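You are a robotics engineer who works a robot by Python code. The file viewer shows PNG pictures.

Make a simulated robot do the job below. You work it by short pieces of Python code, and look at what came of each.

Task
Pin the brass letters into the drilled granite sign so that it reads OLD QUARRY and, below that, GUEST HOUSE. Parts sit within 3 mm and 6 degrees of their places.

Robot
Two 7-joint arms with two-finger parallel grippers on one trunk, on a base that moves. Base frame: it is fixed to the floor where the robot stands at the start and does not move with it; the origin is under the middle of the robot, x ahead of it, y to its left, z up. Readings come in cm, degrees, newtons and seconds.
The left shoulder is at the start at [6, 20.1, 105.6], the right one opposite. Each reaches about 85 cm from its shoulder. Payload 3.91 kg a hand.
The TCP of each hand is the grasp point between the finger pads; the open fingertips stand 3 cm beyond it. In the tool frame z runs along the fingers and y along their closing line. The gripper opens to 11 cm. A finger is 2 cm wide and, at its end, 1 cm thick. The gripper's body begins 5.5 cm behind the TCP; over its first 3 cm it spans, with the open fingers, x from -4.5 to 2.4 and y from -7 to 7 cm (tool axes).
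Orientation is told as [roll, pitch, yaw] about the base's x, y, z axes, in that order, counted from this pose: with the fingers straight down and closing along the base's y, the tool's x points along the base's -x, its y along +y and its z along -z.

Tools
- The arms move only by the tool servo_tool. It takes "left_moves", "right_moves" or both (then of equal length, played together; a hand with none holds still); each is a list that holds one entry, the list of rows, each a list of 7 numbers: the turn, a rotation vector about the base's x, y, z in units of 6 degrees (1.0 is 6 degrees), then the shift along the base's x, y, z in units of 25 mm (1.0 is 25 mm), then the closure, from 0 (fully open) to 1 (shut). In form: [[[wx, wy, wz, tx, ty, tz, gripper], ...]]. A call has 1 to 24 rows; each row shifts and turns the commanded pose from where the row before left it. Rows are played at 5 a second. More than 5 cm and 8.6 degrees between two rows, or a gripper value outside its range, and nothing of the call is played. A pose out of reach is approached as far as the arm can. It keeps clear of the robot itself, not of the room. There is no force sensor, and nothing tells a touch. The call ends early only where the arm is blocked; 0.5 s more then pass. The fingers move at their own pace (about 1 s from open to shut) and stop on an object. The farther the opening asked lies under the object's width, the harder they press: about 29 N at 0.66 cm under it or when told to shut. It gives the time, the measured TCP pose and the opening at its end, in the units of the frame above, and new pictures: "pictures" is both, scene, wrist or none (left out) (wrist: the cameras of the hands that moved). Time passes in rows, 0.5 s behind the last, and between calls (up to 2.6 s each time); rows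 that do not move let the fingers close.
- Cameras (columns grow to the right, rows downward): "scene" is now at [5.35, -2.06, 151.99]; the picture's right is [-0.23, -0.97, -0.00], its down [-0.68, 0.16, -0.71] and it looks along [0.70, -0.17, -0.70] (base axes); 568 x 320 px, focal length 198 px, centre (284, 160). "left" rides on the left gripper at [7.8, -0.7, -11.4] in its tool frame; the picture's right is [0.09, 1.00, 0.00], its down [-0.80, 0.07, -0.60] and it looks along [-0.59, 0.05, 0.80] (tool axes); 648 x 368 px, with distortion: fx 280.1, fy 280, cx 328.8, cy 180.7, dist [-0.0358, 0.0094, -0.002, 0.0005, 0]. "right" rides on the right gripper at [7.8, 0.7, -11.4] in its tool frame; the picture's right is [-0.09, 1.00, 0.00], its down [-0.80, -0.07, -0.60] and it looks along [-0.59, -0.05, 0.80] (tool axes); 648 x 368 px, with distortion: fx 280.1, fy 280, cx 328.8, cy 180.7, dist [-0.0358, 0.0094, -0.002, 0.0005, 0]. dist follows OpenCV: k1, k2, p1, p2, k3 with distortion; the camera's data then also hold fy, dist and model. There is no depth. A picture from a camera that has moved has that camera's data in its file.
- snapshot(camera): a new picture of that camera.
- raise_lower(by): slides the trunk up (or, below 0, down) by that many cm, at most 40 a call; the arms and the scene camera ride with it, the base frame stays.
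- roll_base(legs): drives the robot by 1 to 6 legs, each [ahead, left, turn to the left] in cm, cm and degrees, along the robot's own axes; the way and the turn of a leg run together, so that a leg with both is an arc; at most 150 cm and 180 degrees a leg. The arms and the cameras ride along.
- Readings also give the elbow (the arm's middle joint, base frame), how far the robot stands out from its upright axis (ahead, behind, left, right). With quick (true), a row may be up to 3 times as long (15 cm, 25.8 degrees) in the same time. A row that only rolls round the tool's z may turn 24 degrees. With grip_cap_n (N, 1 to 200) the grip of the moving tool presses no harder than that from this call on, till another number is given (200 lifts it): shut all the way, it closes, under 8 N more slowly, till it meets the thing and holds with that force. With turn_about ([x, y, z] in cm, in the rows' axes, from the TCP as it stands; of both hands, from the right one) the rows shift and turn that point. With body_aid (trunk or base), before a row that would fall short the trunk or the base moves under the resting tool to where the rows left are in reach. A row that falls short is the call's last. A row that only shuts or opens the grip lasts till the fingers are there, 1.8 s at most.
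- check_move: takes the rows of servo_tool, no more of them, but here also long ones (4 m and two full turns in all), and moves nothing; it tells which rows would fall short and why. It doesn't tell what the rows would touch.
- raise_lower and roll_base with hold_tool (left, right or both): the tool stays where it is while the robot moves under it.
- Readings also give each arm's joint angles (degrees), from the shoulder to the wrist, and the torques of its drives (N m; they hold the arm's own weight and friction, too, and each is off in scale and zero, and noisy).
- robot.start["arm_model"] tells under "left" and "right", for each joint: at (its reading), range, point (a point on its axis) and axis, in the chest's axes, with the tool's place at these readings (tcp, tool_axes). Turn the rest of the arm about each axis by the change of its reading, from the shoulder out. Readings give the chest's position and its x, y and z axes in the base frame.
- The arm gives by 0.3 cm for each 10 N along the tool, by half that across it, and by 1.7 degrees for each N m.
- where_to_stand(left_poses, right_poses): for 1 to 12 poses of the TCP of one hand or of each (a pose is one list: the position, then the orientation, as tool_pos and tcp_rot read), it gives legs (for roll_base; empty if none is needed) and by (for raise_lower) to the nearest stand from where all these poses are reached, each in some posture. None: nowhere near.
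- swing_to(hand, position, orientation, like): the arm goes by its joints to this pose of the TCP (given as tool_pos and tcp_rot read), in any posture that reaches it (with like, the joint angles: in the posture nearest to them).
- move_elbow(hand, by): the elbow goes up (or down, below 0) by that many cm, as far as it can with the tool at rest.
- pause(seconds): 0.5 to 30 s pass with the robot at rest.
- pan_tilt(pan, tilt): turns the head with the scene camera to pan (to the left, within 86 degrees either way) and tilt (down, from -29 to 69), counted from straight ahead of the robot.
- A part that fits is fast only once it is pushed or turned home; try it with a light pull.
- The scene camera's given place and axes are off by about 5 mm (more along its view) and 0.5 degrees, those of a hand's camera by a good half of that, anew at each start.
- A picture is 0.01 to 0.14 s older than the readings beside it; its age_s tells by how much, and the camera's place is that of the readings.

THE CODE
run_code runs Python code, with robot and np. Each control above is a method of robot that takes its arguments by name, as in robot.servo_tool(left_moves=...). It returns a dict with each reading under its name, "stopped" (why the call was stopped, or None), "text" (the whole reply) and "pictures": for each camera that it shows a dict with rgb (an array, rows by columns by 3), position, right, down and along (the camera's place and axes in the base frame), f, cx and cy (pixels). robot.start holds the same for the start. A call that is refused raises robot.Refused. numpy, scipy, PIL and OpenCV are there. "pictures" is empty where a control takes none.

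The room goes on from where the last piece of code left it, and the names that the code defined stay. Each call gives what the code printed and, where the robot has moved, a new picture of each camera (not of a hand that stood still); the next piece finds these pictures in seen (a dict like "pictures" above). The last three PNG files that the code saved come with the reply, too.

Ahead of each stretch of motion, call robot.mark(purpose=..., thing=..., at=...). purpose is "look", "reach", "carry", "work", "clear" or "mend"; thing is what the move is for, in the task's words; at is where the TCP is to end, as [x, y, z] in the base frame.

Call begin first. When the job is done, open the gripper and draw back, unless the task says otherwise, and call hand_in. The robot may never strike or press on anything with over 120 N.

Request:
begin()

```text
The code runs in /workdir/runs/start0.
t: 0.0
left_tool_pos: [30.74, 2.88, 120.37]
left_tcp_rot: [0.1, 0.1, 0.0]
left_width: 11.0
left_joint angles: [-57.0, 11.8, -9.7, 89.0, -11.5, 94.2, 47.9]
left_joint torques: [-1.63, -5.41, 1.46, -5.46, 0.01, 0.0, -0.06]
left_elbow: [9.85, 25.73, 138.62]
right_tool_pos: [33.99, -28.81, 120.66]
right_tcp_rot: [0.1, 0.1, 0.1]
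right_width: 11.0
right_joint angles: [14.3, -5.2, 20.5, 89.8, -18.2, 97.0, 4.2]
right_joint torques: [-2.19, -5.77, 1.93, -5.76, 0.07, 0.04, -0.1]
right_elbow: [3.06, -30.94, 137.54]
trunk travel left (down, up): [-50.0, 9.0]
robot x, y, heading: [0.12, 0.15, -0.1]
stands out: [38.5, 28.7, 33.4, 37.2]
chest position: [0.13, -0.02, 105.57]
chest axes: [[1.0, 0.0, -0.0009], [0.0, 1.0, 0.0005], [0.0009, -0.0005, 1.0]]
head pan, tilt: [-13.6, 44.3]
at 0 s; pictures: scene, right, left
```

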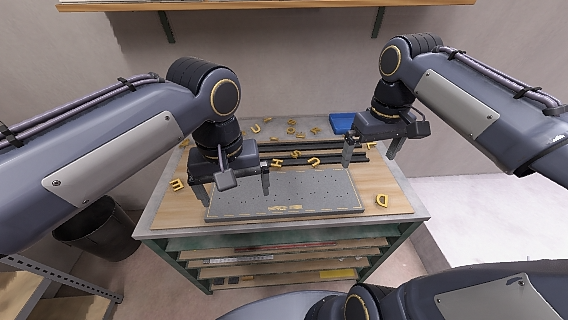

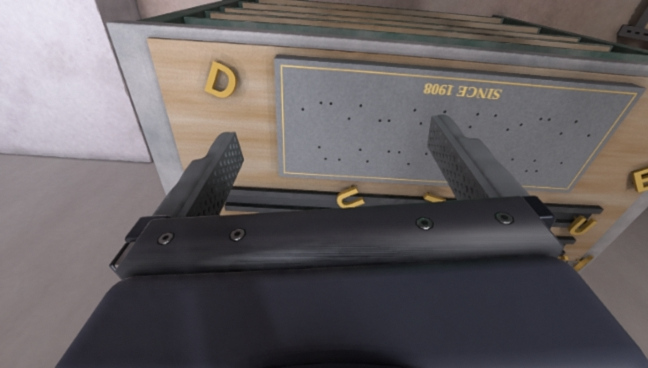

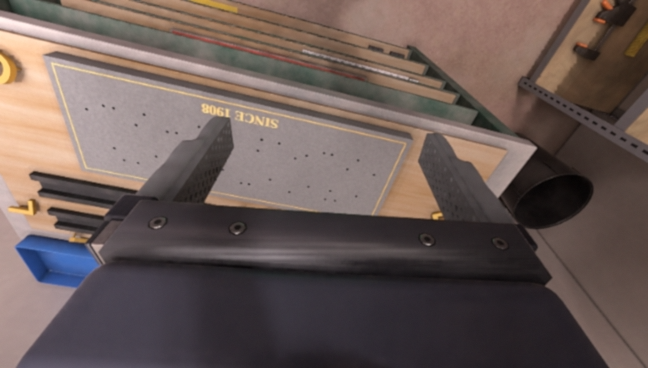

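```python
import cv2, json
from PIL import Image
print(robot.start.keys())
for k,v in robot.start.items():
    if k not in ('pictures','text'): print(k, v)
P0=robot.start['pictures']
for k,p in P0.items():
    print(k,{a:b for a,b in p.items() if a!='rgb'})
def save(p,name,s=3,box=None):
    im=p['rgb'] if isinstance(p,dict) else p
    im=np.asarray(im).astype(np.uint8)
    if box is not None:
        im=im[box[1]:box[3],box[0]:box[2]]
    im=cv2.resize(im,None,fx=s,fy=s,interpolation=cv2.INTER_CUBIC)
    Image.fromarray(im).save(name)
save(P0['scene'],'s.png',5,(130,100,440,250))
save(P0['right'],'r.png',2.5)
save(P0['left'],'l.png',2.5)
```

```text
dict_keys(['stopped', 'text', 't', 'left_tool_pos', 'left_tcp_rot', 'left_width', 'left_joint angles', 'left_joint torques', 'left_elbow', 'right_tool_pos', 'right_tcp_rot', 'right_width', 'right_joint angles', 'right_joint torques', 'right_elbow', 'trunk travel left (down, up)', 'robot x, y, heading', 'stands out', 'chest position', 'chest axes', 'head pan, tilt', 'pictures', 'arm_model'])
stopped None
t 0.0
left_tool_pos [30.74, 2.88, 120.37]
left_tcp_rot [0.1, 0.1, 0.0]
left_width 11.0
left_joint angles [-57.0, 11.8, -9.7, 89.0, -11.5, 94.2, 47.9]
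left_joint torques [-1.63, -5.41, 1.46, -5.46, 0.01, 0.0, -0.06]
left_elbow [9.85, 25.73, 138.62]
right_tool_pos [33.99, -28.81, 120.66]
right_tcp_rot [0.1, 0.1, 0.1]
right_width 11.0
right_joint angles [14.3, -5.2, 20.5, 89.8, -18.2, 97.0, 4.2]
right_joint torques [-2.19, -5.77, 1.93, -5.76, 0.07, 0.04, -0.1]
right_elbow [3.06, -30.94, 137.54]
trunk travel left (down, up) [-50.0, 9.0]
robot x, y, heading [0.12, 0.15, -0.1]
stands out [38.5, 28.7, 33.4, 37.2]
chest position [0.13, -0.02, 105.57]
chest axes [[1.0, 0.0, -0.0009], [0.0, 1.0, 0.0005], [0.0009, -0.0005, 1.0]]
head pan, tilt [-13.6, 44.3]
arm_model {'left': {'at': [-56.96, 11.82, -9.68, 88.98, -11.52, 94.23, 47.89], 'range': [[-129.0, 129.0], [-84.0, 118.0], [-147.0, 147.0], [2.0, 152.0], [-164.0, 164.0], [-115.0, 115.0], [-172.0, 172.0]], 'point': [[5.91, 14.67, -15.1], [5.9, 20.19, 0.02], [7.02, 21.97, 9.94], [9.64, 26.1, 33.09], [16.32, 18.72, 33.83], [30.51, 3.03, 35.42], [30.51, 3.02, 28.42]], 'axis': [[-0.0009, 0.3434, 0.9392], [0.8385, 0.512, -0.1864], [-0.1107, -0.1749, -0.9784], [0.7369, 0.6461, -0.1989], [-0.6688, 0.7397, -0.0748], [0.7418, 0.6706, 0.0002], [-0.0009, 0.0006, 1.0]], 'slides': [False, False, False, False, False, False, False], 'tcp': [30.53, 3.01, 14.92], 'tool_axes': [[-1.0, -0.0001, -0.0009], [-0.0001, 1.0, -0.0006], [0.0009, -0.0006, -1.0]]}, 'right': {'at': [14.29, -5.21, 20.5, 89.77, -18.22, 96.95, 4.19], 'range': [[-129.0, 129.0], [-84.0, 118.0], [-147.0, 147.0], [2.0, 152.0], [-164.0, 164.0], [-115.0, 115.0], [-172.0, 172.0]], 'point': [[5.91, -14.58, -15.08], [5.9, -20.09, 0.04], [5.0, -23.33, 9.6], [2.89, -30.9, 31.92], [12.78, -30.18, 33.14], [33.78, -28.65, 35.73], [33.79, -28.65, 28.73]], 'axis': [[0.0009, 0.3424, -0.9396], [0.2466, 0.9105, 0.3321], [-0.0889, -0.3199, 0.9433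], [-0.107, 0.9446, 0.3103], [0.9899, 0.0721, 0.122], [-0.0726, 0.9974, 0.0], [0.0009, 0.0001, -1.0]], 'slides': [False, False, False, False, False, False, False], 'tcp': [33.8, -28.65, 15.23], 'tool_axes': [[-1.0, 0.0005, -0.0009], [0.0005, 1.0, 0.0001], [0.0009, 0.0001, -1.0]]}}
scene {'position': array([  5.35,  -2.06, 151.99]), 'right': array([-2.343e-01, -9.722e-01, -3.000e-04]), 'down': array([-0.6796,  0.164 , -0.715 ]), 'along': array([ 0.6952, -0.1674, -0.6991]), 'f': 198.0, 'cx': 284.0, 'cy': 160.0, 'age_s': 0.032}
right {'position': array([ 26.31, -28.04, 132.09]), 'right': array([8.730e-02, 9.962e-01, 8.000e-04]), 'down': array([ 0.8017, -0.0708,  0.5935]), 'along': array([ 0.5913, -0.0511, -0.8048]), 'f': 280.1, 'cx': 328.8, 'cy': 180.7, 'fy': 280.0, 'dist': array([-0.0358,  0.0094, -0.002 ,  0.0005,  0.    ]), 'model': 'radial', 'age_s': 0.049}
left {'position': array([ 22.91,   2.2 , 131.84]), 'right': array([-8.820e-02,  9.961e-01, -1.000e-04]), 'down': array([0.8012, 0.071 , 0.5942]), 'along': array([ 0.5919,  0.0523, -0.8044]), 'f': 280.1, 'cx': 328.8, 'cy': 180.7, 'fy': 280.0, 'dist': array([-0.0358,  0.0094, -0.002 ,  0.0005,  0.    ]), 'model': 'radial', 'age_s': 0.028}
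at 0 s; pictures: s.png, r.png, l.png
```

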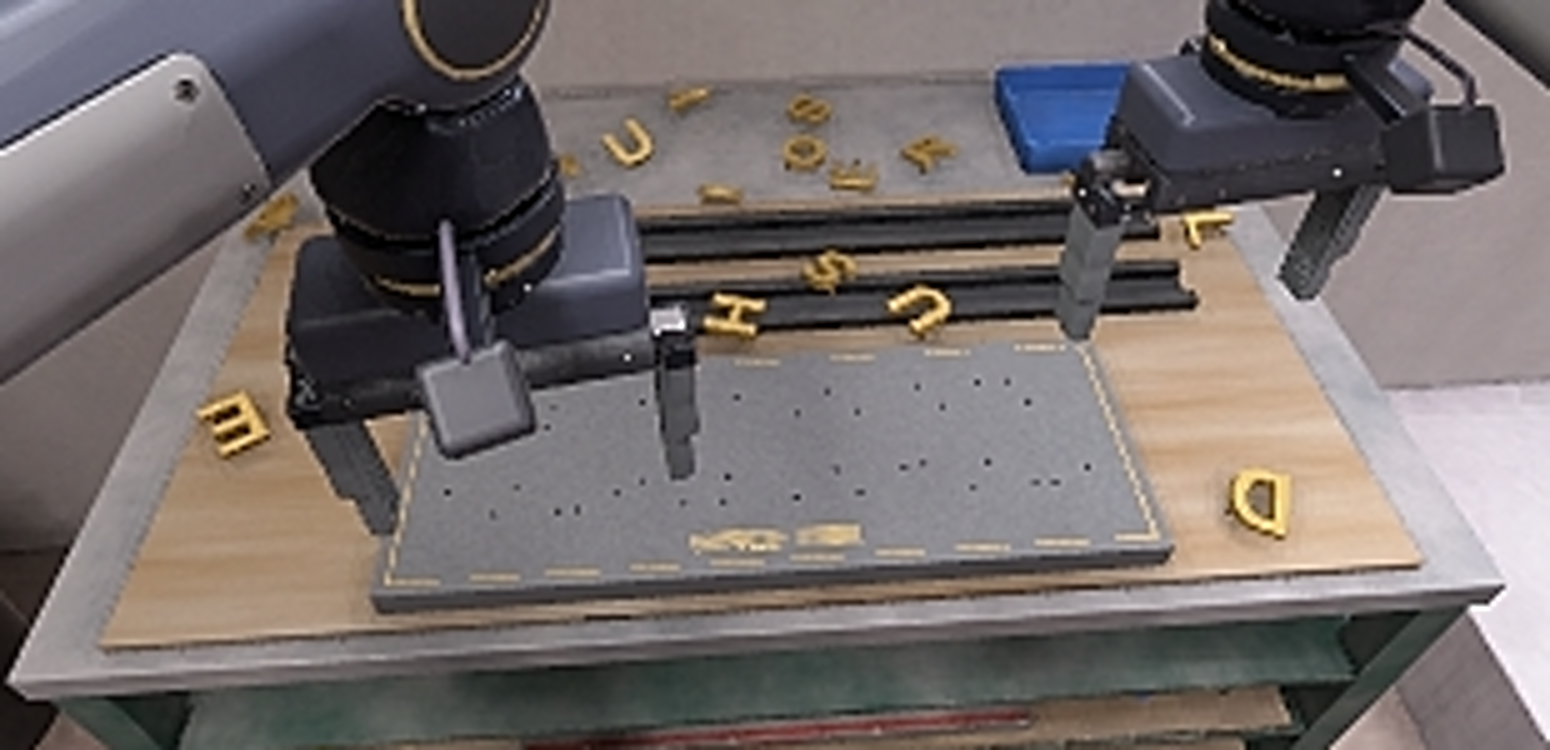

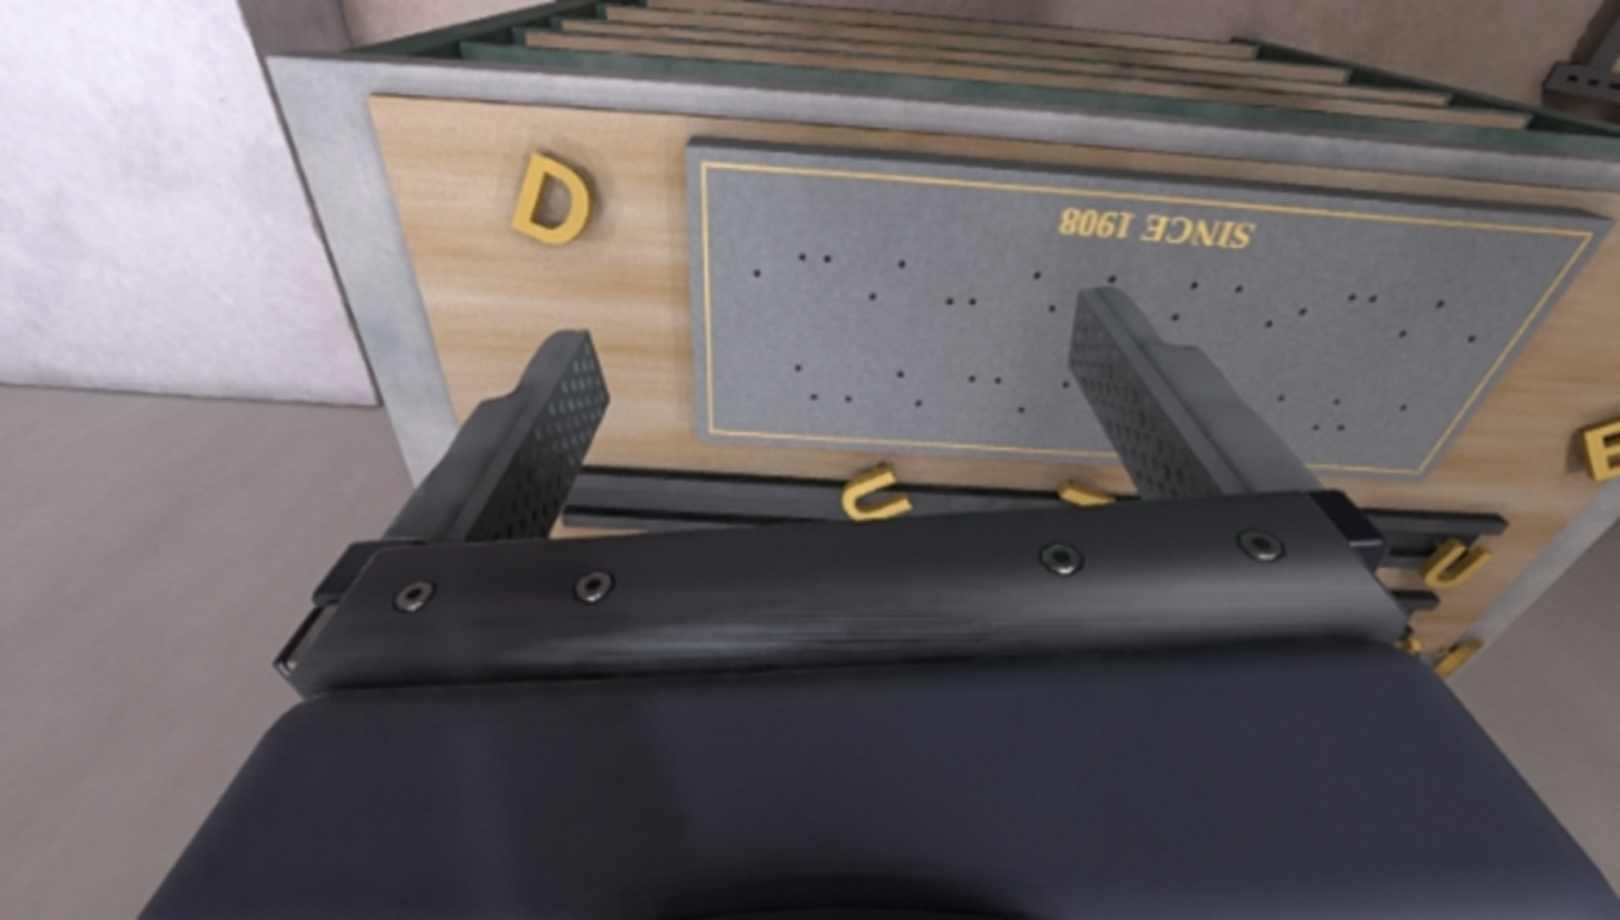

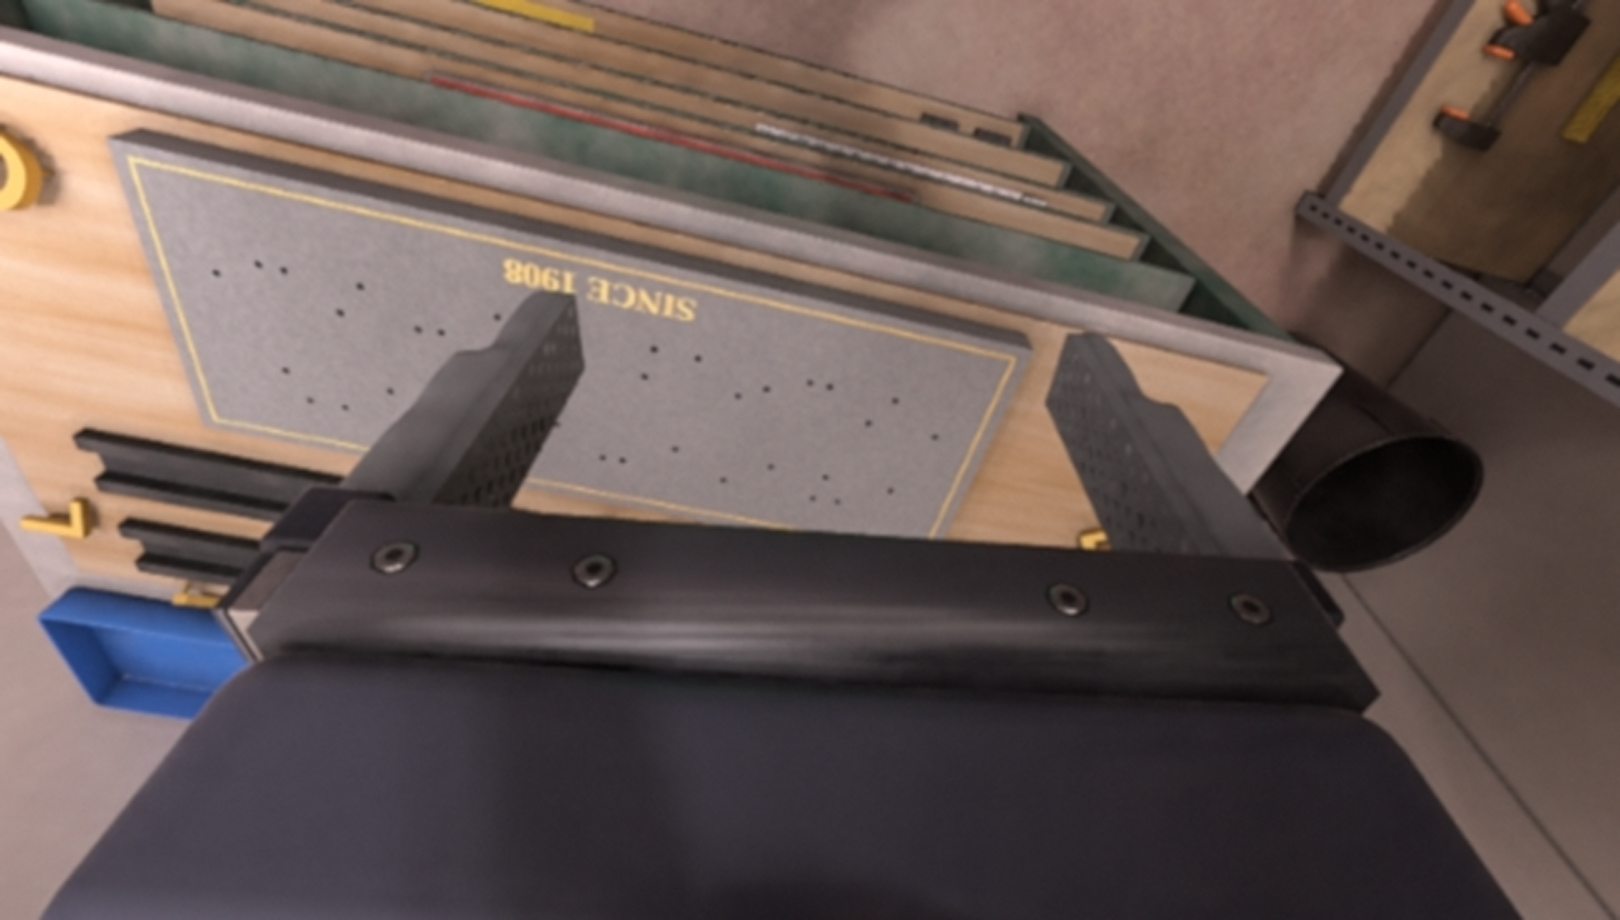

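```python
from scipy.spatial.transform import Rotation as Rot
from scipy.optimize import least_squares
def camK(p):
    K=np.array([[p['f'],0,p['cx']],[0,p.get('fy',p['f']),p['cy']],[0,0,1.]])
    d=np.array(p.get('dist',np.zeros(5)),float)
    return K,d
def camR(p):
    R=np.array([p['right'],p['down'],p['along']],float).T
    U,S,Vt=np.linalg.svd(R); return U@Vt
def rays(p,uv):
    uv=np.asarray(uv,float).reshape(-1,1,2)
    K,d=camK(p)
    n=cv2.undistortPointsIter(uv,K,d,None,None,(cv2.TERM_CRITERIA_COUNT|cv2.TERM_CRITERIA_EPS,30,1e-9)).reshape(-1,2)
    v=np.c_[n,np.ones(len(n))]@camR(p).T
    return v/np.linalg.norm(v,axis=1,keepdims=True)
def proj(p,X):
    X=np.asarray(X,float).reshape(-1,3)
    Xc=(X-np.asarray(p['position']))@camR(p)
    K,d=camK(p)
    x=Xc[:,0]/Xc[:,2]; y=Xc[:,1]/Xc[:,2]
    r2=x*x+y*y
    k=1+d[0]*r2+d[1]*r2*r2+d[4]*r2**3
    xd=x*k+2*d[2]*x*y+d[3]*(r2+2*x*x); yd=y*k+d[2]*(r2+2*y*y)+2*d[3]*x*y
    return np.c_[K[0,0]*xd+K[0,2],K[1,1]*yd+K[1,2]]
def onz(p,uv,z):
    v=rays(p,uv); o=np.asarray(p['position'])
    t=(z-o[2])/v[:,2]
    return o+v*t[:,None]
def tri(obs):
    A=np.zeros((3,3));b=np.zeros(3)
    for p,uv in obs:
        v=rays(p,uv)[0];M=np.eye(3)-np.outer(v,v);A+=M;b+=M@np.asarray(p['position'])
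    X=np.linalg.solve(A,b)
    return X,[np.round(proj(p,X)[0]-np.array(uv),1) for p,uv in obs]
def up(u,v,s,box=(0,0)): return ((u+.5)/s-.5+box[0],(v+.5)/s-.5+box[1])
S,Rr,L=P0['scene'],P0['right'],P0['left']
for nm,r,l,s in [('near right gold',(703,163),(129,158),(1159,537)),('near left gold',(1592,235),(1016,358),(387,583)),('far right gold',(712,431),(216,421),(1078,346)),('hole',(757,273),(216,272),(1087,467)),('hole',(1471,339),(935,437),(447,492)),('hole',(814,397),(310,401),(1007,381))]:
    print(nm,tri([(Rr,up(*r,2.5)),(L,up(*l,2.5))]), tri([(Rr,up(*r,2.5)),(L,up(*l,2.5)),(S,up(*s,5,(130,100)))]))
print(tri([(Rr,up(370,96,2.5)),(S,up(1421,565,5,(130,100)))]))
print(tri([(L,up(1268,376,2.5)),(S,up(100,647,5,(130,100)))]))
```

```text
near right gold (array([ 35.64764775, -35.45133234,  91.73499072]), [array([0., 0.]), array([-0., -0.])]) (array([ 35.54667038, -35.8052335 ,  92.27390265]), [array([-3.2,  0.5]), array([-6.1, -0. ]), array([-2.9,  1.2])])
near left gold (array([43.96980911, 16.72822518, 91.55371611]), [array([-0. , -0.9]), array([-0. ,  0.8])]) (array([43.43902002, 15.29712169, 93.2224234 ]), [array([2.1, 0.2]), array([-5.7,  2.3]), array([-2. ,  1.9])])
far right gold (array([ 53.56957524, -38.20611829,  91.60790507]), [array([0.1, 0.3]), array([-0. , -0.3])]) (array([ 53.41212414, -38.54435199,  92.12392993]), [array([-2.4,  1.4]), array([-4.4,  0.4]), array([-2.3,  1.3])])
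hole (array([ 42.1929606 , -33.39051687,  91.68278025]), [array([-0.1, -0.3]), array([0.1, 0.3])]) (array([ 42.04309222, -33.6986582 ,  92.29886464]), [array([-2.6,  0.5]), array([-5.2,  0.7]), array([-2.5,  1.3])])
hole (array([50.62441294, 12.60069384, 91.52661131]), [array([-0.1, -0.5]), array([0. , 0.5])]) (array([50.03698818, 11.49493217, 92.91378515]), [array([1. , 0.8]), array([-4.7,  1.9]), array([-1.8,  1.8])])
hole (array([ 51.31258769, -30.7950993 ,  91.6212968 ]), [array([-0. , -0.1]), array([0. , 0.1])]) (array([ 51.02635994, -31.14400142,  92.37247169]), [array([-2.3,  1. ]), array([-5.2,  0.9]), array([-2.5,  1.4])])
(array([ 30.26951551, -53.24916847,  91.36828918]), [array([-5.8, -2.6]), array([-2.4, -0.3])])
(array([40.74665897, 29.47543972, 97.40903203]), [array([0.4, 0.9]), array([0.3, 0.4])])
at 0 s; pictures: none, as the robot has not moved
```

```python
def ortho(p,z,xr,yr,res=0.05,frame=None,interp=cv2.INTER_CUBIC):
    # picture up = +x, picture right = -y ; frame=(origin xy, angle) gives sign frame (u right, v up)
    if frame is None:
        xs=np.arange(xr[1],xr[0],-res); ys=np.arange(yr[1],yr[0],-res)
        X,Y=np.meshgrid(xs,ys,indexing='ij')
    else:
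        o,a=frame
        us=np.arange(xr[0],xr[1],res); vs=np.arange(yr[1],yr[0],-res)
        V,U=np.meshgrid(vs,us,indexing='ij')
        eu=np.array([np.sin(a),-np.cos(a)]); ev=np.array([np.cos(a),np.sin(a)])
        X=o[0]+U*eu[0]+V*ev[0]; Y=o[1]+U*eu[1]+V*ev[1]
    Pw=np.c_[X.ravel(),Y.ravel(),np.full(X.size,z)]
    uv=proj(p,Pw)
    Xc=(Pw-np.asarray(p['position']))@camR(p)
    bad=(Xc[:,2]<=0)|(np.hypot(Xc[:,0],Xc[:,1])>2.0*Xc[:,2])
    uv[bad]=-100
    uv=uv.astype(np.float32)
    return cv2.remap(np.asarray(p['rgb']).astype(np.uint8),uv[:,0].reshape(X.shape),uv[:,1].reshape(X.shape),interp)
def grid(im,xr,yr,res,step=5):
    im=im.copy()
    for x in np.arange(np.ceil(xr[0]/step)*step,xr[1],step):
        r=int(round((xr[1]-x)/res)); cv2.line(im,(0,r),(12,r),(0,255,255),1); cv2.putText(im,'%g'%x,(14,r+4),0,0.45,(0,255,255),1)
    for y in np.arange(np.ceil(yr[0]/step)*step,yr[1],step):
        c=int(round((yr[1]-y)/res)); cv2.line(im,(c,0),(c,12),(0,255,255),1); cv2.putText(im,'%g'%y,(c-10,26),0,0.45,(0,255,255),1)
    return im
xr,yr=(25,105),(-62,42)
for k,p in P0.items():
    Image.fromarray(grid(ortho(p,91.6,xr,yr,0.07),xr,yr,0.07)).save('o_%s.png'%k)
```

```text
at 0 s; pictures: o_scene.png, o_right.png, o_left.png
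```

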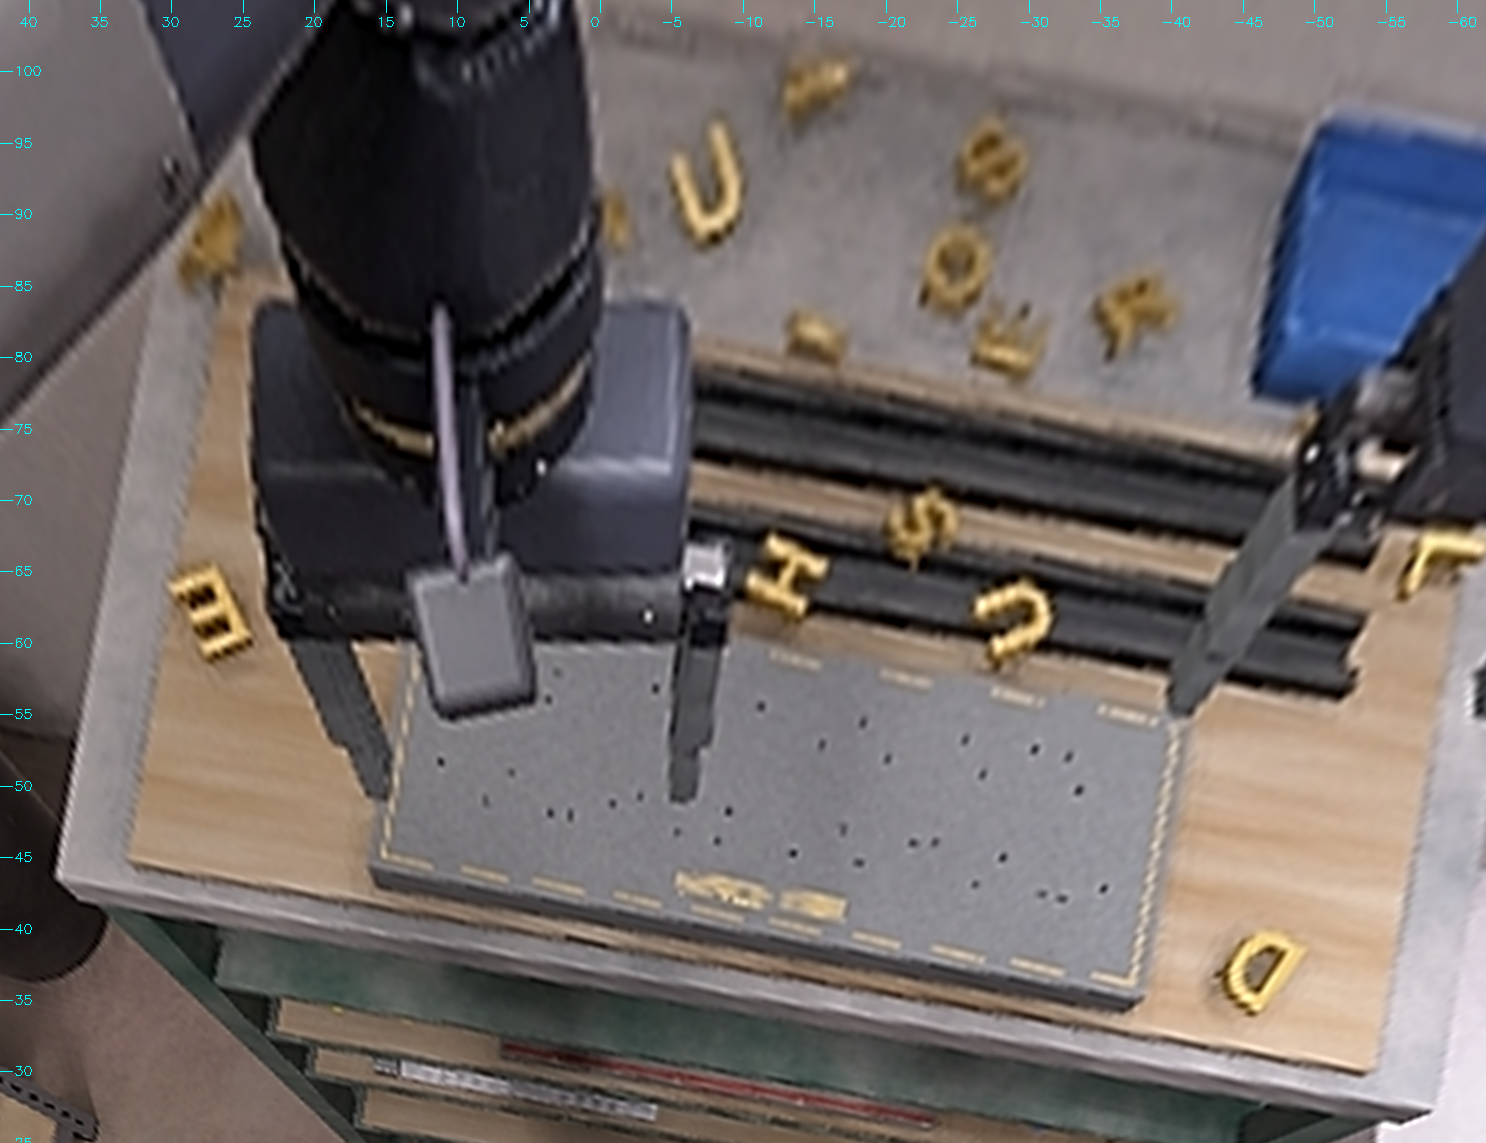

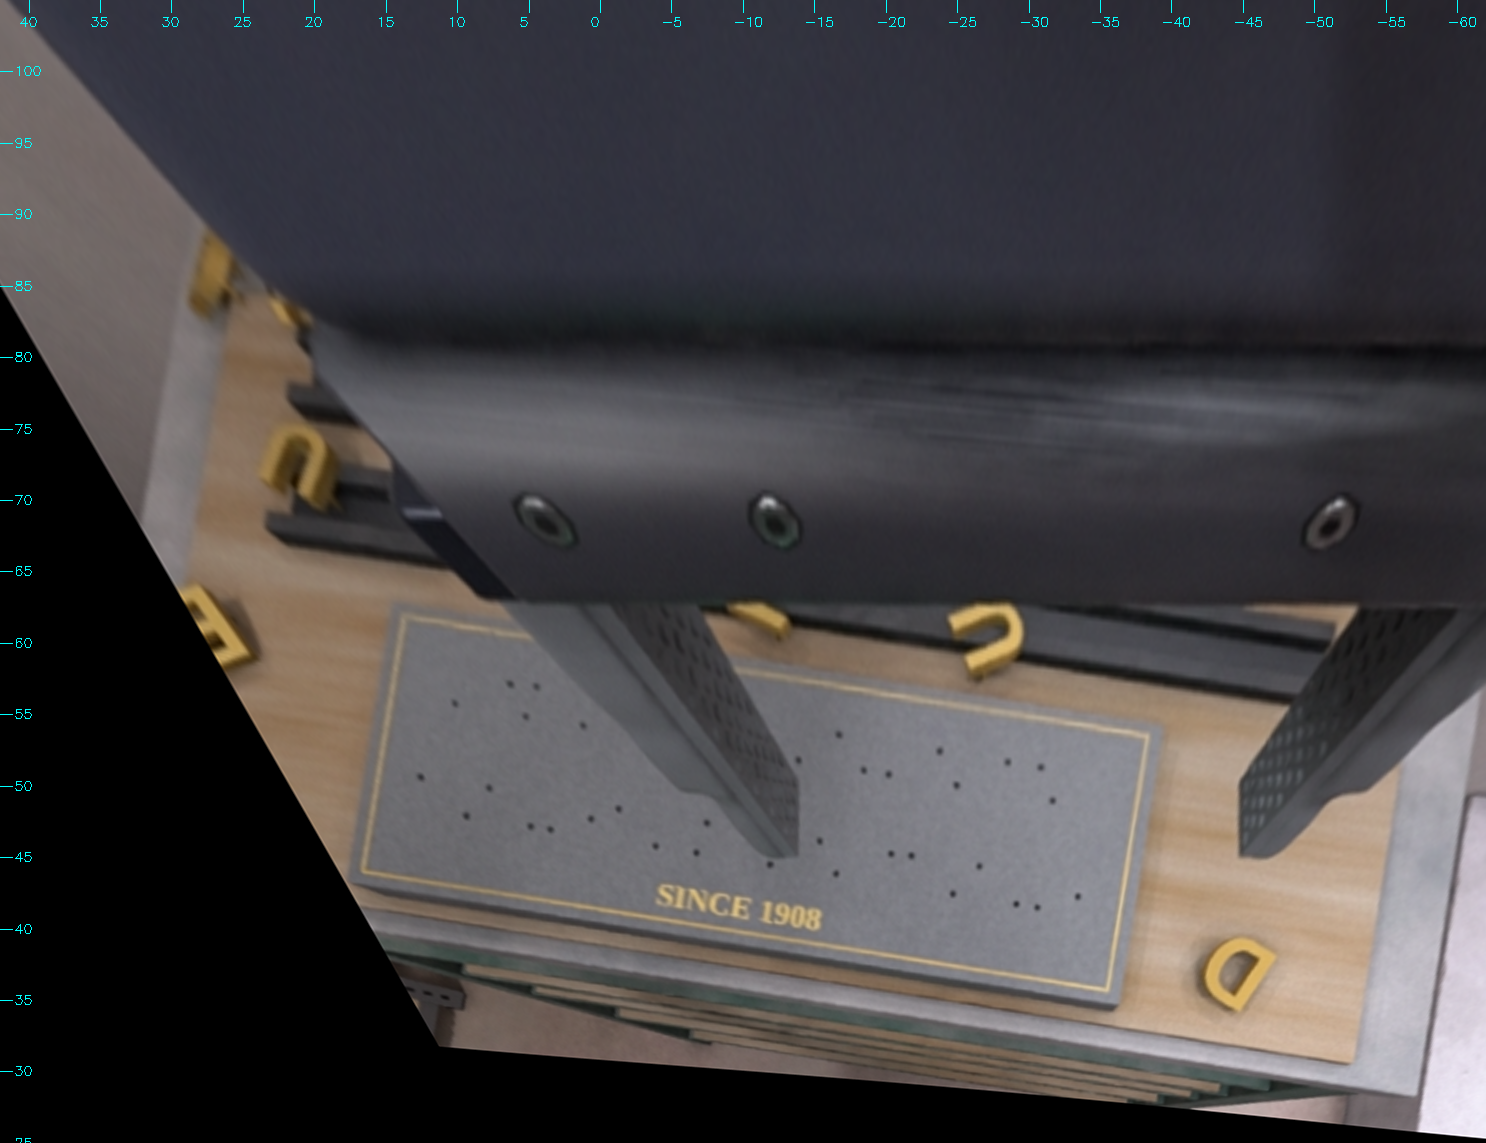

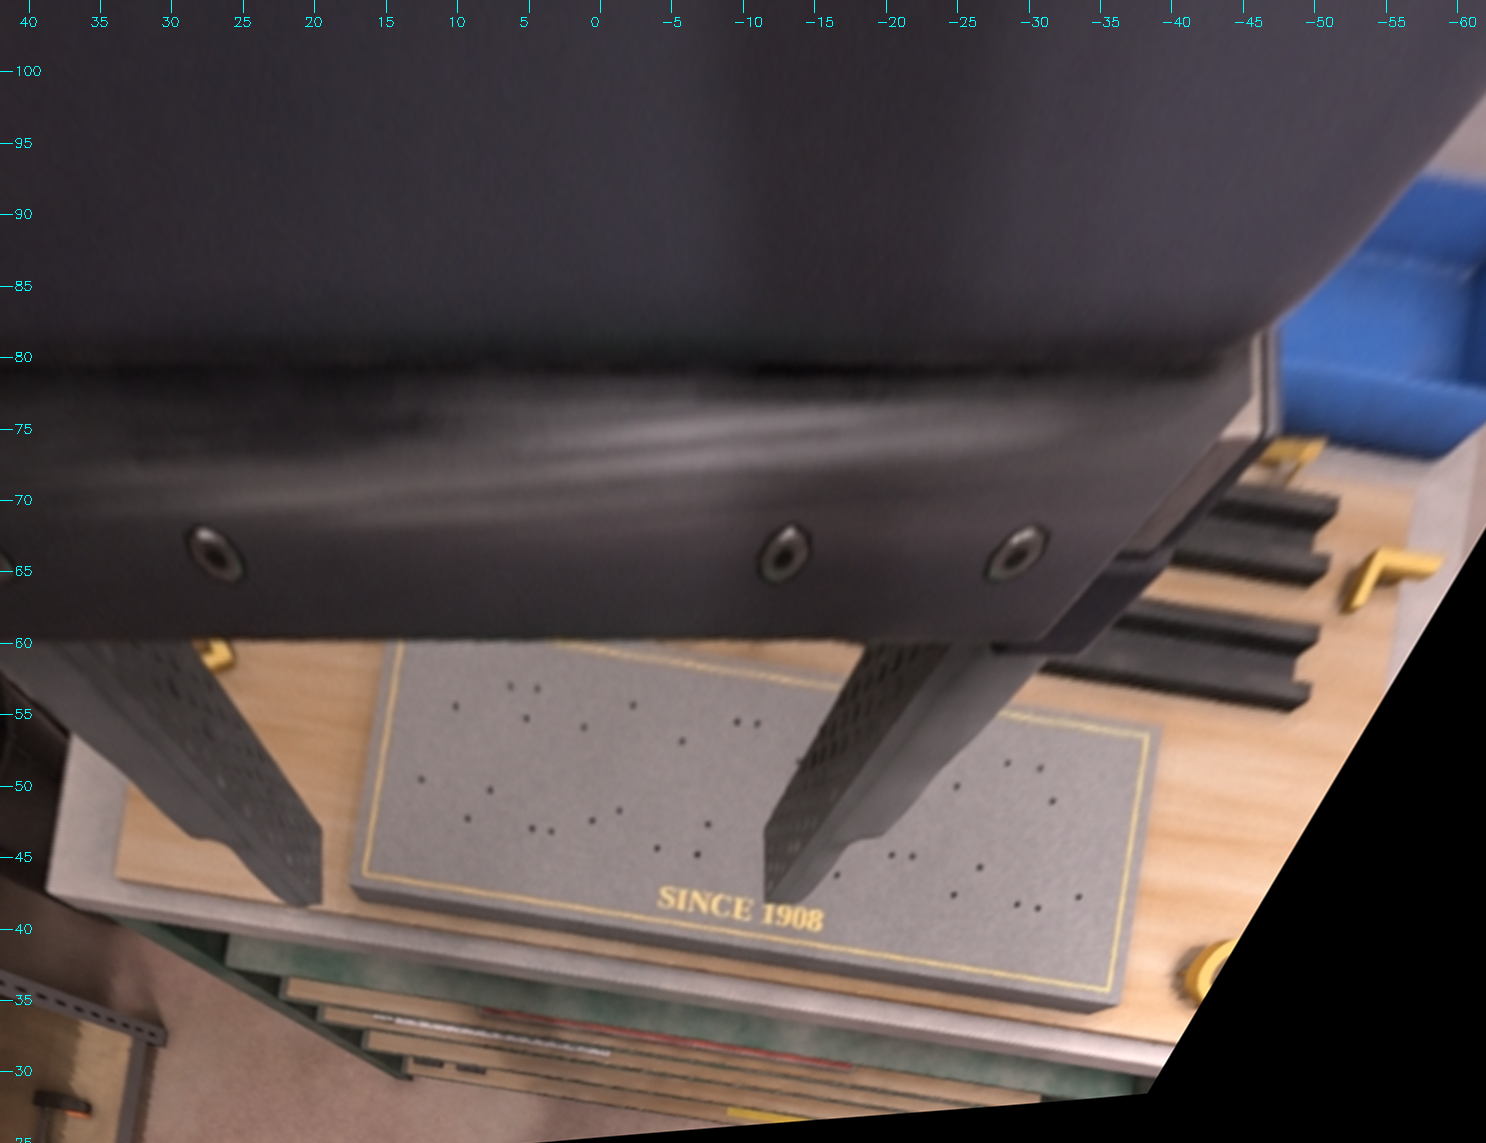

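```python
import time, pickle, os
print(os.cpu_count())
from scipy.spatial.transform import Slerp
R0=np.diag([-1.,1,-1])
def rpy2R(e): return Rot.from_euler('xyz',e,degrees=True).as_matrix()@R0
def R2rpy(R): return Rot.from_matrix(R@R0).as_euler('xyz',degrees=True)
ST={'last':robot.start}
def pose(h,r=None):
    r=r or ST['last']
    return np.array(r[h+'_tool_pos'],float), rpy2R(r[h+'_tcp_rot'])
GR={'left':0.0,'right':0.0}
LOG=[]
def logpics(r,tag=''):
    out={}
    for k,p in r['pictures'].items():
        p=dict(p); p['cam']=k; p['tag']=tag; p['id']=len(LOG)
        p['rd']={a:b for a,b in (r if 'left_tool_pos' in r else ST['last']).items() if a not in('pictures','text','arm_model')}
        LOG.append(p); out[k]=p
    return out
logpics(robot.start,'start')
def rel(a,b): return Rot.from_matrix(b@a.T).as_rotvec(degrees=True)
for y in (-20,-5,20):
  for x in (65,70,75,80,85,90):
    res=[]
    for pit in (0,-20,-40,-60):
        w=robot.where_to_stand(right_poses=[[x,y,93,0,pit,0]])
        res.append((w.get('legs'),w.get('by')))
    print(x,y,res)
print(w['text'])
```

```text
2
65 -20 [([[7.5, 0.0, 0.0]], 0.0), ([], 0.0), ([], 0.0), ([], 0.0)]
70 -20 [([[7.5, 0.0, 0.0], [0.0, 0.0, 15.0]], 0.0), ([[7.5, 0.0, 0.0]], 0.0), ([], 0.0), ([], 0.0)]
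75 -20 [([[7.5, 0.0, 0.0], [0.0, 0.0, 60.0]], 0.0), ([[7.5, 0.0, 0.0], [0.0, 0.0, 15.0]], 0.0), ([[7.5, 0.0, 0.0]], 0.0), ([], 0.0)]
80 -20 [([[7.5, 0.0, 0.0], [0.0, 0.0, 60.0]], 0.0), ([[7.5, 7.5, 0.0], [0.0, 0.0, 30.0]], 0.0), ([[7.5, 0.0, 0.0], [0.0, 0.0, 15.0]], 0.0), ([[7.5, 0.0, 0.0]], 0.0)]
85 -20 [([[7.5, 0.0, 0.0], [0.0, 0.0, 60.0]], 0.0), ([[7.5, 0.0, 0.0], [0.0, 0.0, 60.0]], 0.0), ([[7.5, 0.0, 0.0], [0.0, 0.0, 15.0]], 0.0), ([[7.5, 0.0, 0.0], [0.0, 0.0, 15.0]], 0.0)]
90 -20 [(None, None), ([[7.5, 0.0, 0.0], [0.0, 0.0, 60.0]], 0.0), ([[7.5, 0.0, 0.0], [0.0, 0.0, 60.0]], 0.0), ([[7.5, 7.5, 0.0], [0.0, 0.0, 30.0]], 0.0)]
65 -5 [([[7.5, 7.5, 0.0]], 0.0), ([[7.5, 0.0, 0.0]], 0.0), ([], 0.0), ([], 0.0)]
70 -5 [([[7.5, 7.5, 0.0], [0.0, 0.0, 15.0]], 0.0), ([[7.5, 0.0, 0.0]], 0.0), ([[0.0, 7.5, 0.0]], 0.0), ([], 0.0)]
75 -5 [([[7.5, 7.5, 0.0], [0.0, 0.0, 30.0]], 0.0), ([[7.5, 0.0, 0.0], [0.0, 0.0, 15.0]], 0.0), ([[7.5, 0.0, 0.0]], 0.0), ([[0.0, 7.5, 0.0]], 0.0)]
80 -5 [([[7.5, 0.0, 0.0], [0.0, 0.0, 60.0]], 0.0), ([[7.5, 7.5, 0.0], [0.0, 0.0, 30.0]], 0.0), ([[7.5, 0.0, 0.0], [0.0, 0.0, 15.0]], 0.0), ([[7.5, 0.0, 0.0]], 0.0)]
85 -5 [([[7.5, 0.0, 0.0], [0.0, 0.0, 60.0]], 0.0), ([[7.5, 0.0, 0.0], [0.0, 0.0, 60.0]], 0.0), ([[7.5, 7.5, 0.0], [0.0, 0.0, 30.0]], 0.0), ([[7.5, 0.0, 0.0], [0.0, 0.0, 15.0]], 0.0)]
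90 -5 [(None, None), ([[7.5, 0.0, 0.0], [0.0, 0.0, 60.0]], 0.0), ([[7.5, 0.0, 0.0], [0.0, 0.0, 60.0]], 0.0), ([[7.5, 7.5, 0.0], [0.0, 0.0, 30.0]], 0.0)]
65 20 [([[7.5, 15.0, 0.0], [0.0, 0.0, 15.0]], 0.0), ([[7.5, 15.0, 0.0]], 0.0), ([[7.5, 7.5, 0.0]], 0.0), ([[7.5, 7.5, 0.0]], 0.0)]
70 20 [([[7.5, 15.0, 0.0], [0.0, 0.0, 30.0]], 0.0), ([[7.5, 15.0, 0.0], [0.0, 0.0, 15.0]], 0.0), ([[7.5, 15.0, 0.0]], 0.0), ([[7.5, 7.5, 0.0]], 0.0)]
75 20 [([[7.5, 7.5, 0.0], [0.0, 0.0, 60.0]], 0.0), ([[7.5, 22.5, 0.0], [0.0, 0.0, 15.0]], 0.0), ([[7.5, 22.5, 0.0]], 0.0), ([[7.5, 15.0, 0.0]], 0.0)]
80 20 [([[7.5, 22.5, 0.0], [0.0, 0.0, 60.0]], 0.0), ([[7.5, 22.5, 0.0], [0.0, 0.0, 30.0]], 0.0), ([[7.5, 7.5, 0.0], [0.0, 0.0, 30.0]], 0.0), ([[7.5, 22.5, 0.0]], 0.0)]
85 20 [([[7.5, 22.5, 0.0], [0.0, 0.0, 60.0]], 0.0), ([[7.5, 15.0, 0.0], [0.0, 0.0, 60.0]], 0.0), ([[7.5, 22.5, 0.0], [0.0, 0.0, 30.0]], 0.0), ([[7.5, 7.5, 0.0], [0.0, 0.0, 30.0]], 0.0)]
90 20 [([[15.0, 52.5, 0.0], [0.0, 0.0, 60.0]], 0.0), ([[7.5, 22.5, 0.0], [0.0, 0.0, 60.0]], 0.0), ([[7.5, 7.5, 0.0], [0.0, 0.0, 60.0]], 0.0), ([[7.5, 22.5, 0.0], [0.0, 0.0, 30.0]], 0.0)]
legs: [[7.5, 22.5, 0.0], [0.0, 0.0, 30.0]]
by: 0.0
at 0 s; pictures: scene
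```

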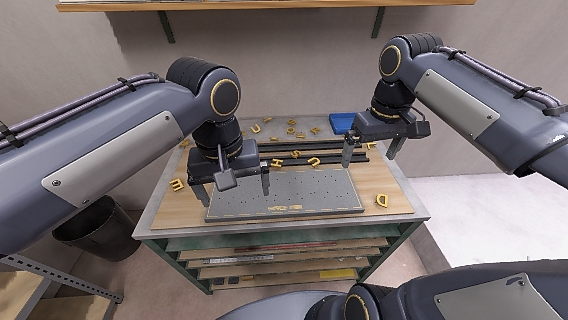

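```python
def seg_rows(p0,Ra,p1,Rb,g0,g1,vmax=3.5,wmax=7.5,n=None,ease=True):
    d=np.linalg.norm(p1-p0); rv=rel(Ra,Rb); a=np.linalg.norm(rv)
    if n is None:
        k=1.35 if ease else 1
        n=int(max(1,np.ceil(k*d/vmax),np.ceil(k*a/wmax)))
    t=np.linspace(0,1,n+1)
    s=(0.35*t+0.65*(t*t*(3-2*t))) if ease and n>2 else t
    rows=[]
    for i in range(n):
        ds=s[i+1]-s[i]
        rows.append(list(rv*ds/6)+list((p1-p0)*ds/2.5)+[float(g1)])
    return rows
def w2g(w): return float(np.clip(1-w/11.0,0,1))
def play(rows,pictures='both',tag='',**kw):
    # rows: dict hand-> list of rows
    n=max(len(v) for v in rows.values())
    for h,v in rows.items():
        while len(v)<n: v.append([0,0,0,0,0,0,v[-1][6]])
    k=int(np.ceil(n/24)); sz=int(np.ceil(n/k))
    for i in range(0,n,sz):
        a={h+'_moves':[[list(map(float,x)) for x in v[i:i+sz]]] for h,v in rows.items()}
        lastc=i+sz>=n
        if lastc and pictures!='none': a['pictures']=pictures
        r=robot.servo_tool(**a,**kw); ST['last']=r
        for h,v in rows.items(): GR[h]=v[min(i+sz,n)-1][6]
        if r['stopped']:
            print('STOPPED',r['stopped']); break
    ST['pics']=logpics(r,tag)
    return r
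def show(r=None,hs=('left','right')):
    r=r or ST['last']
    for h in hs: print(h,r[h+'_tool_pos'],r[h+'_tcp_rot'],'w',r[h+'_width'],'q',r[h+'_joint angles'])
    print('t',r['t'],'base',r['robot x, y, heading'],'chest',r['chest position'])
pl,Rl=pose('left'); pr,Rr_=pose('right')
tl=(np.array([62,10,113.]),rpy2R([0,-14,-5])); tr=(np.array([58,-34,113.]),rpy2R([0,-14,-9]))
rows={'left':seg_rows(pl,Rl,*tl,0,0,n=12),'right':seg_rows(pr,Rr_,*tr,0,0,n=12)}
print(robot.check_move(left_moves=[rows['left']],right_moves=[rows['right']])['text'])
robot.mark(purpose='look',thing='brass letters',at=[62,10,113])
r=play(rows,tag='survey1'); show(); print(r['text'])
for k,p in ST['pics'].items():
    save(p,'v_%s.png'%k,2.5)
```

```text
every row is in reach
left [61.78, 10.05, 113.13] [-0.1, -14.1, -4.9] w 11.0 q [-26.3, 42.6, -13.8, 52.3, -12.6, 77.3, 11.1]
right [57.76, -33.84, 113.03] [-0.2, -13.8, -8.9] w 11.0 q [12.5, 28.0, 15.8, 61.9, -30.0, 77.7, 10.2]
t 3.8 base [0.12, 0.15, -0.1] chest [0.23, -0.0, 105.57]
t: 3.8
left_tool_pos: [61.78, 10.05, 113.13]
left_tcp_rot: [-0.1, -14.1, -4.9]
left_width: 11.0
left_joint angles: [-26.3, 42.6, -13.8, 52.3, -12.6, 77.3, 11.1]
left_joint torques: [-4.37, -15.7, 1.15, -6.05, 0.05, -0.2, -0.11]
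left_elbow: [26.43, 19.11, 132.47]
right_tool_pos: [57.76, -33.84, 113.03]
right_tcp_rot: [-0.2, -13.8, -8.9]
right_width: 11.0
right_joint angles: [12.5, 28.0, 15.8, 61.9, -30.0, 77.7, 10.2]
right_joint torques: [-5.61, -13.53, 2.36, -5.83, -0.02, -0.17, -0.12]
right_elbow: [21.33, -33.73, 132.39]
left joints allow a turn about the tool's z of: [190.0, -180.0]
right joints allow a turn about the tool's z of: [170.0, -190.0]
trunk travel left (down, up): [-50.0, 9.0]
robot x, y, heading: [0.12, 0.15, -0.1]
stands out: [64.9, 28.7, 29.4, 41.0]
chest position: [0.23, -0.0, 105.57]
chest axes: [[1.0, 0.0, -0.0023], [0.0, 1.0, 0.0006], [0.0023, -0.0006, 1.0]]
head pan, tilt: [-13.6, 44.3]
at 4 s; pictures: scene, right, left, v_scene.png, v_right.png, v_left.png
```

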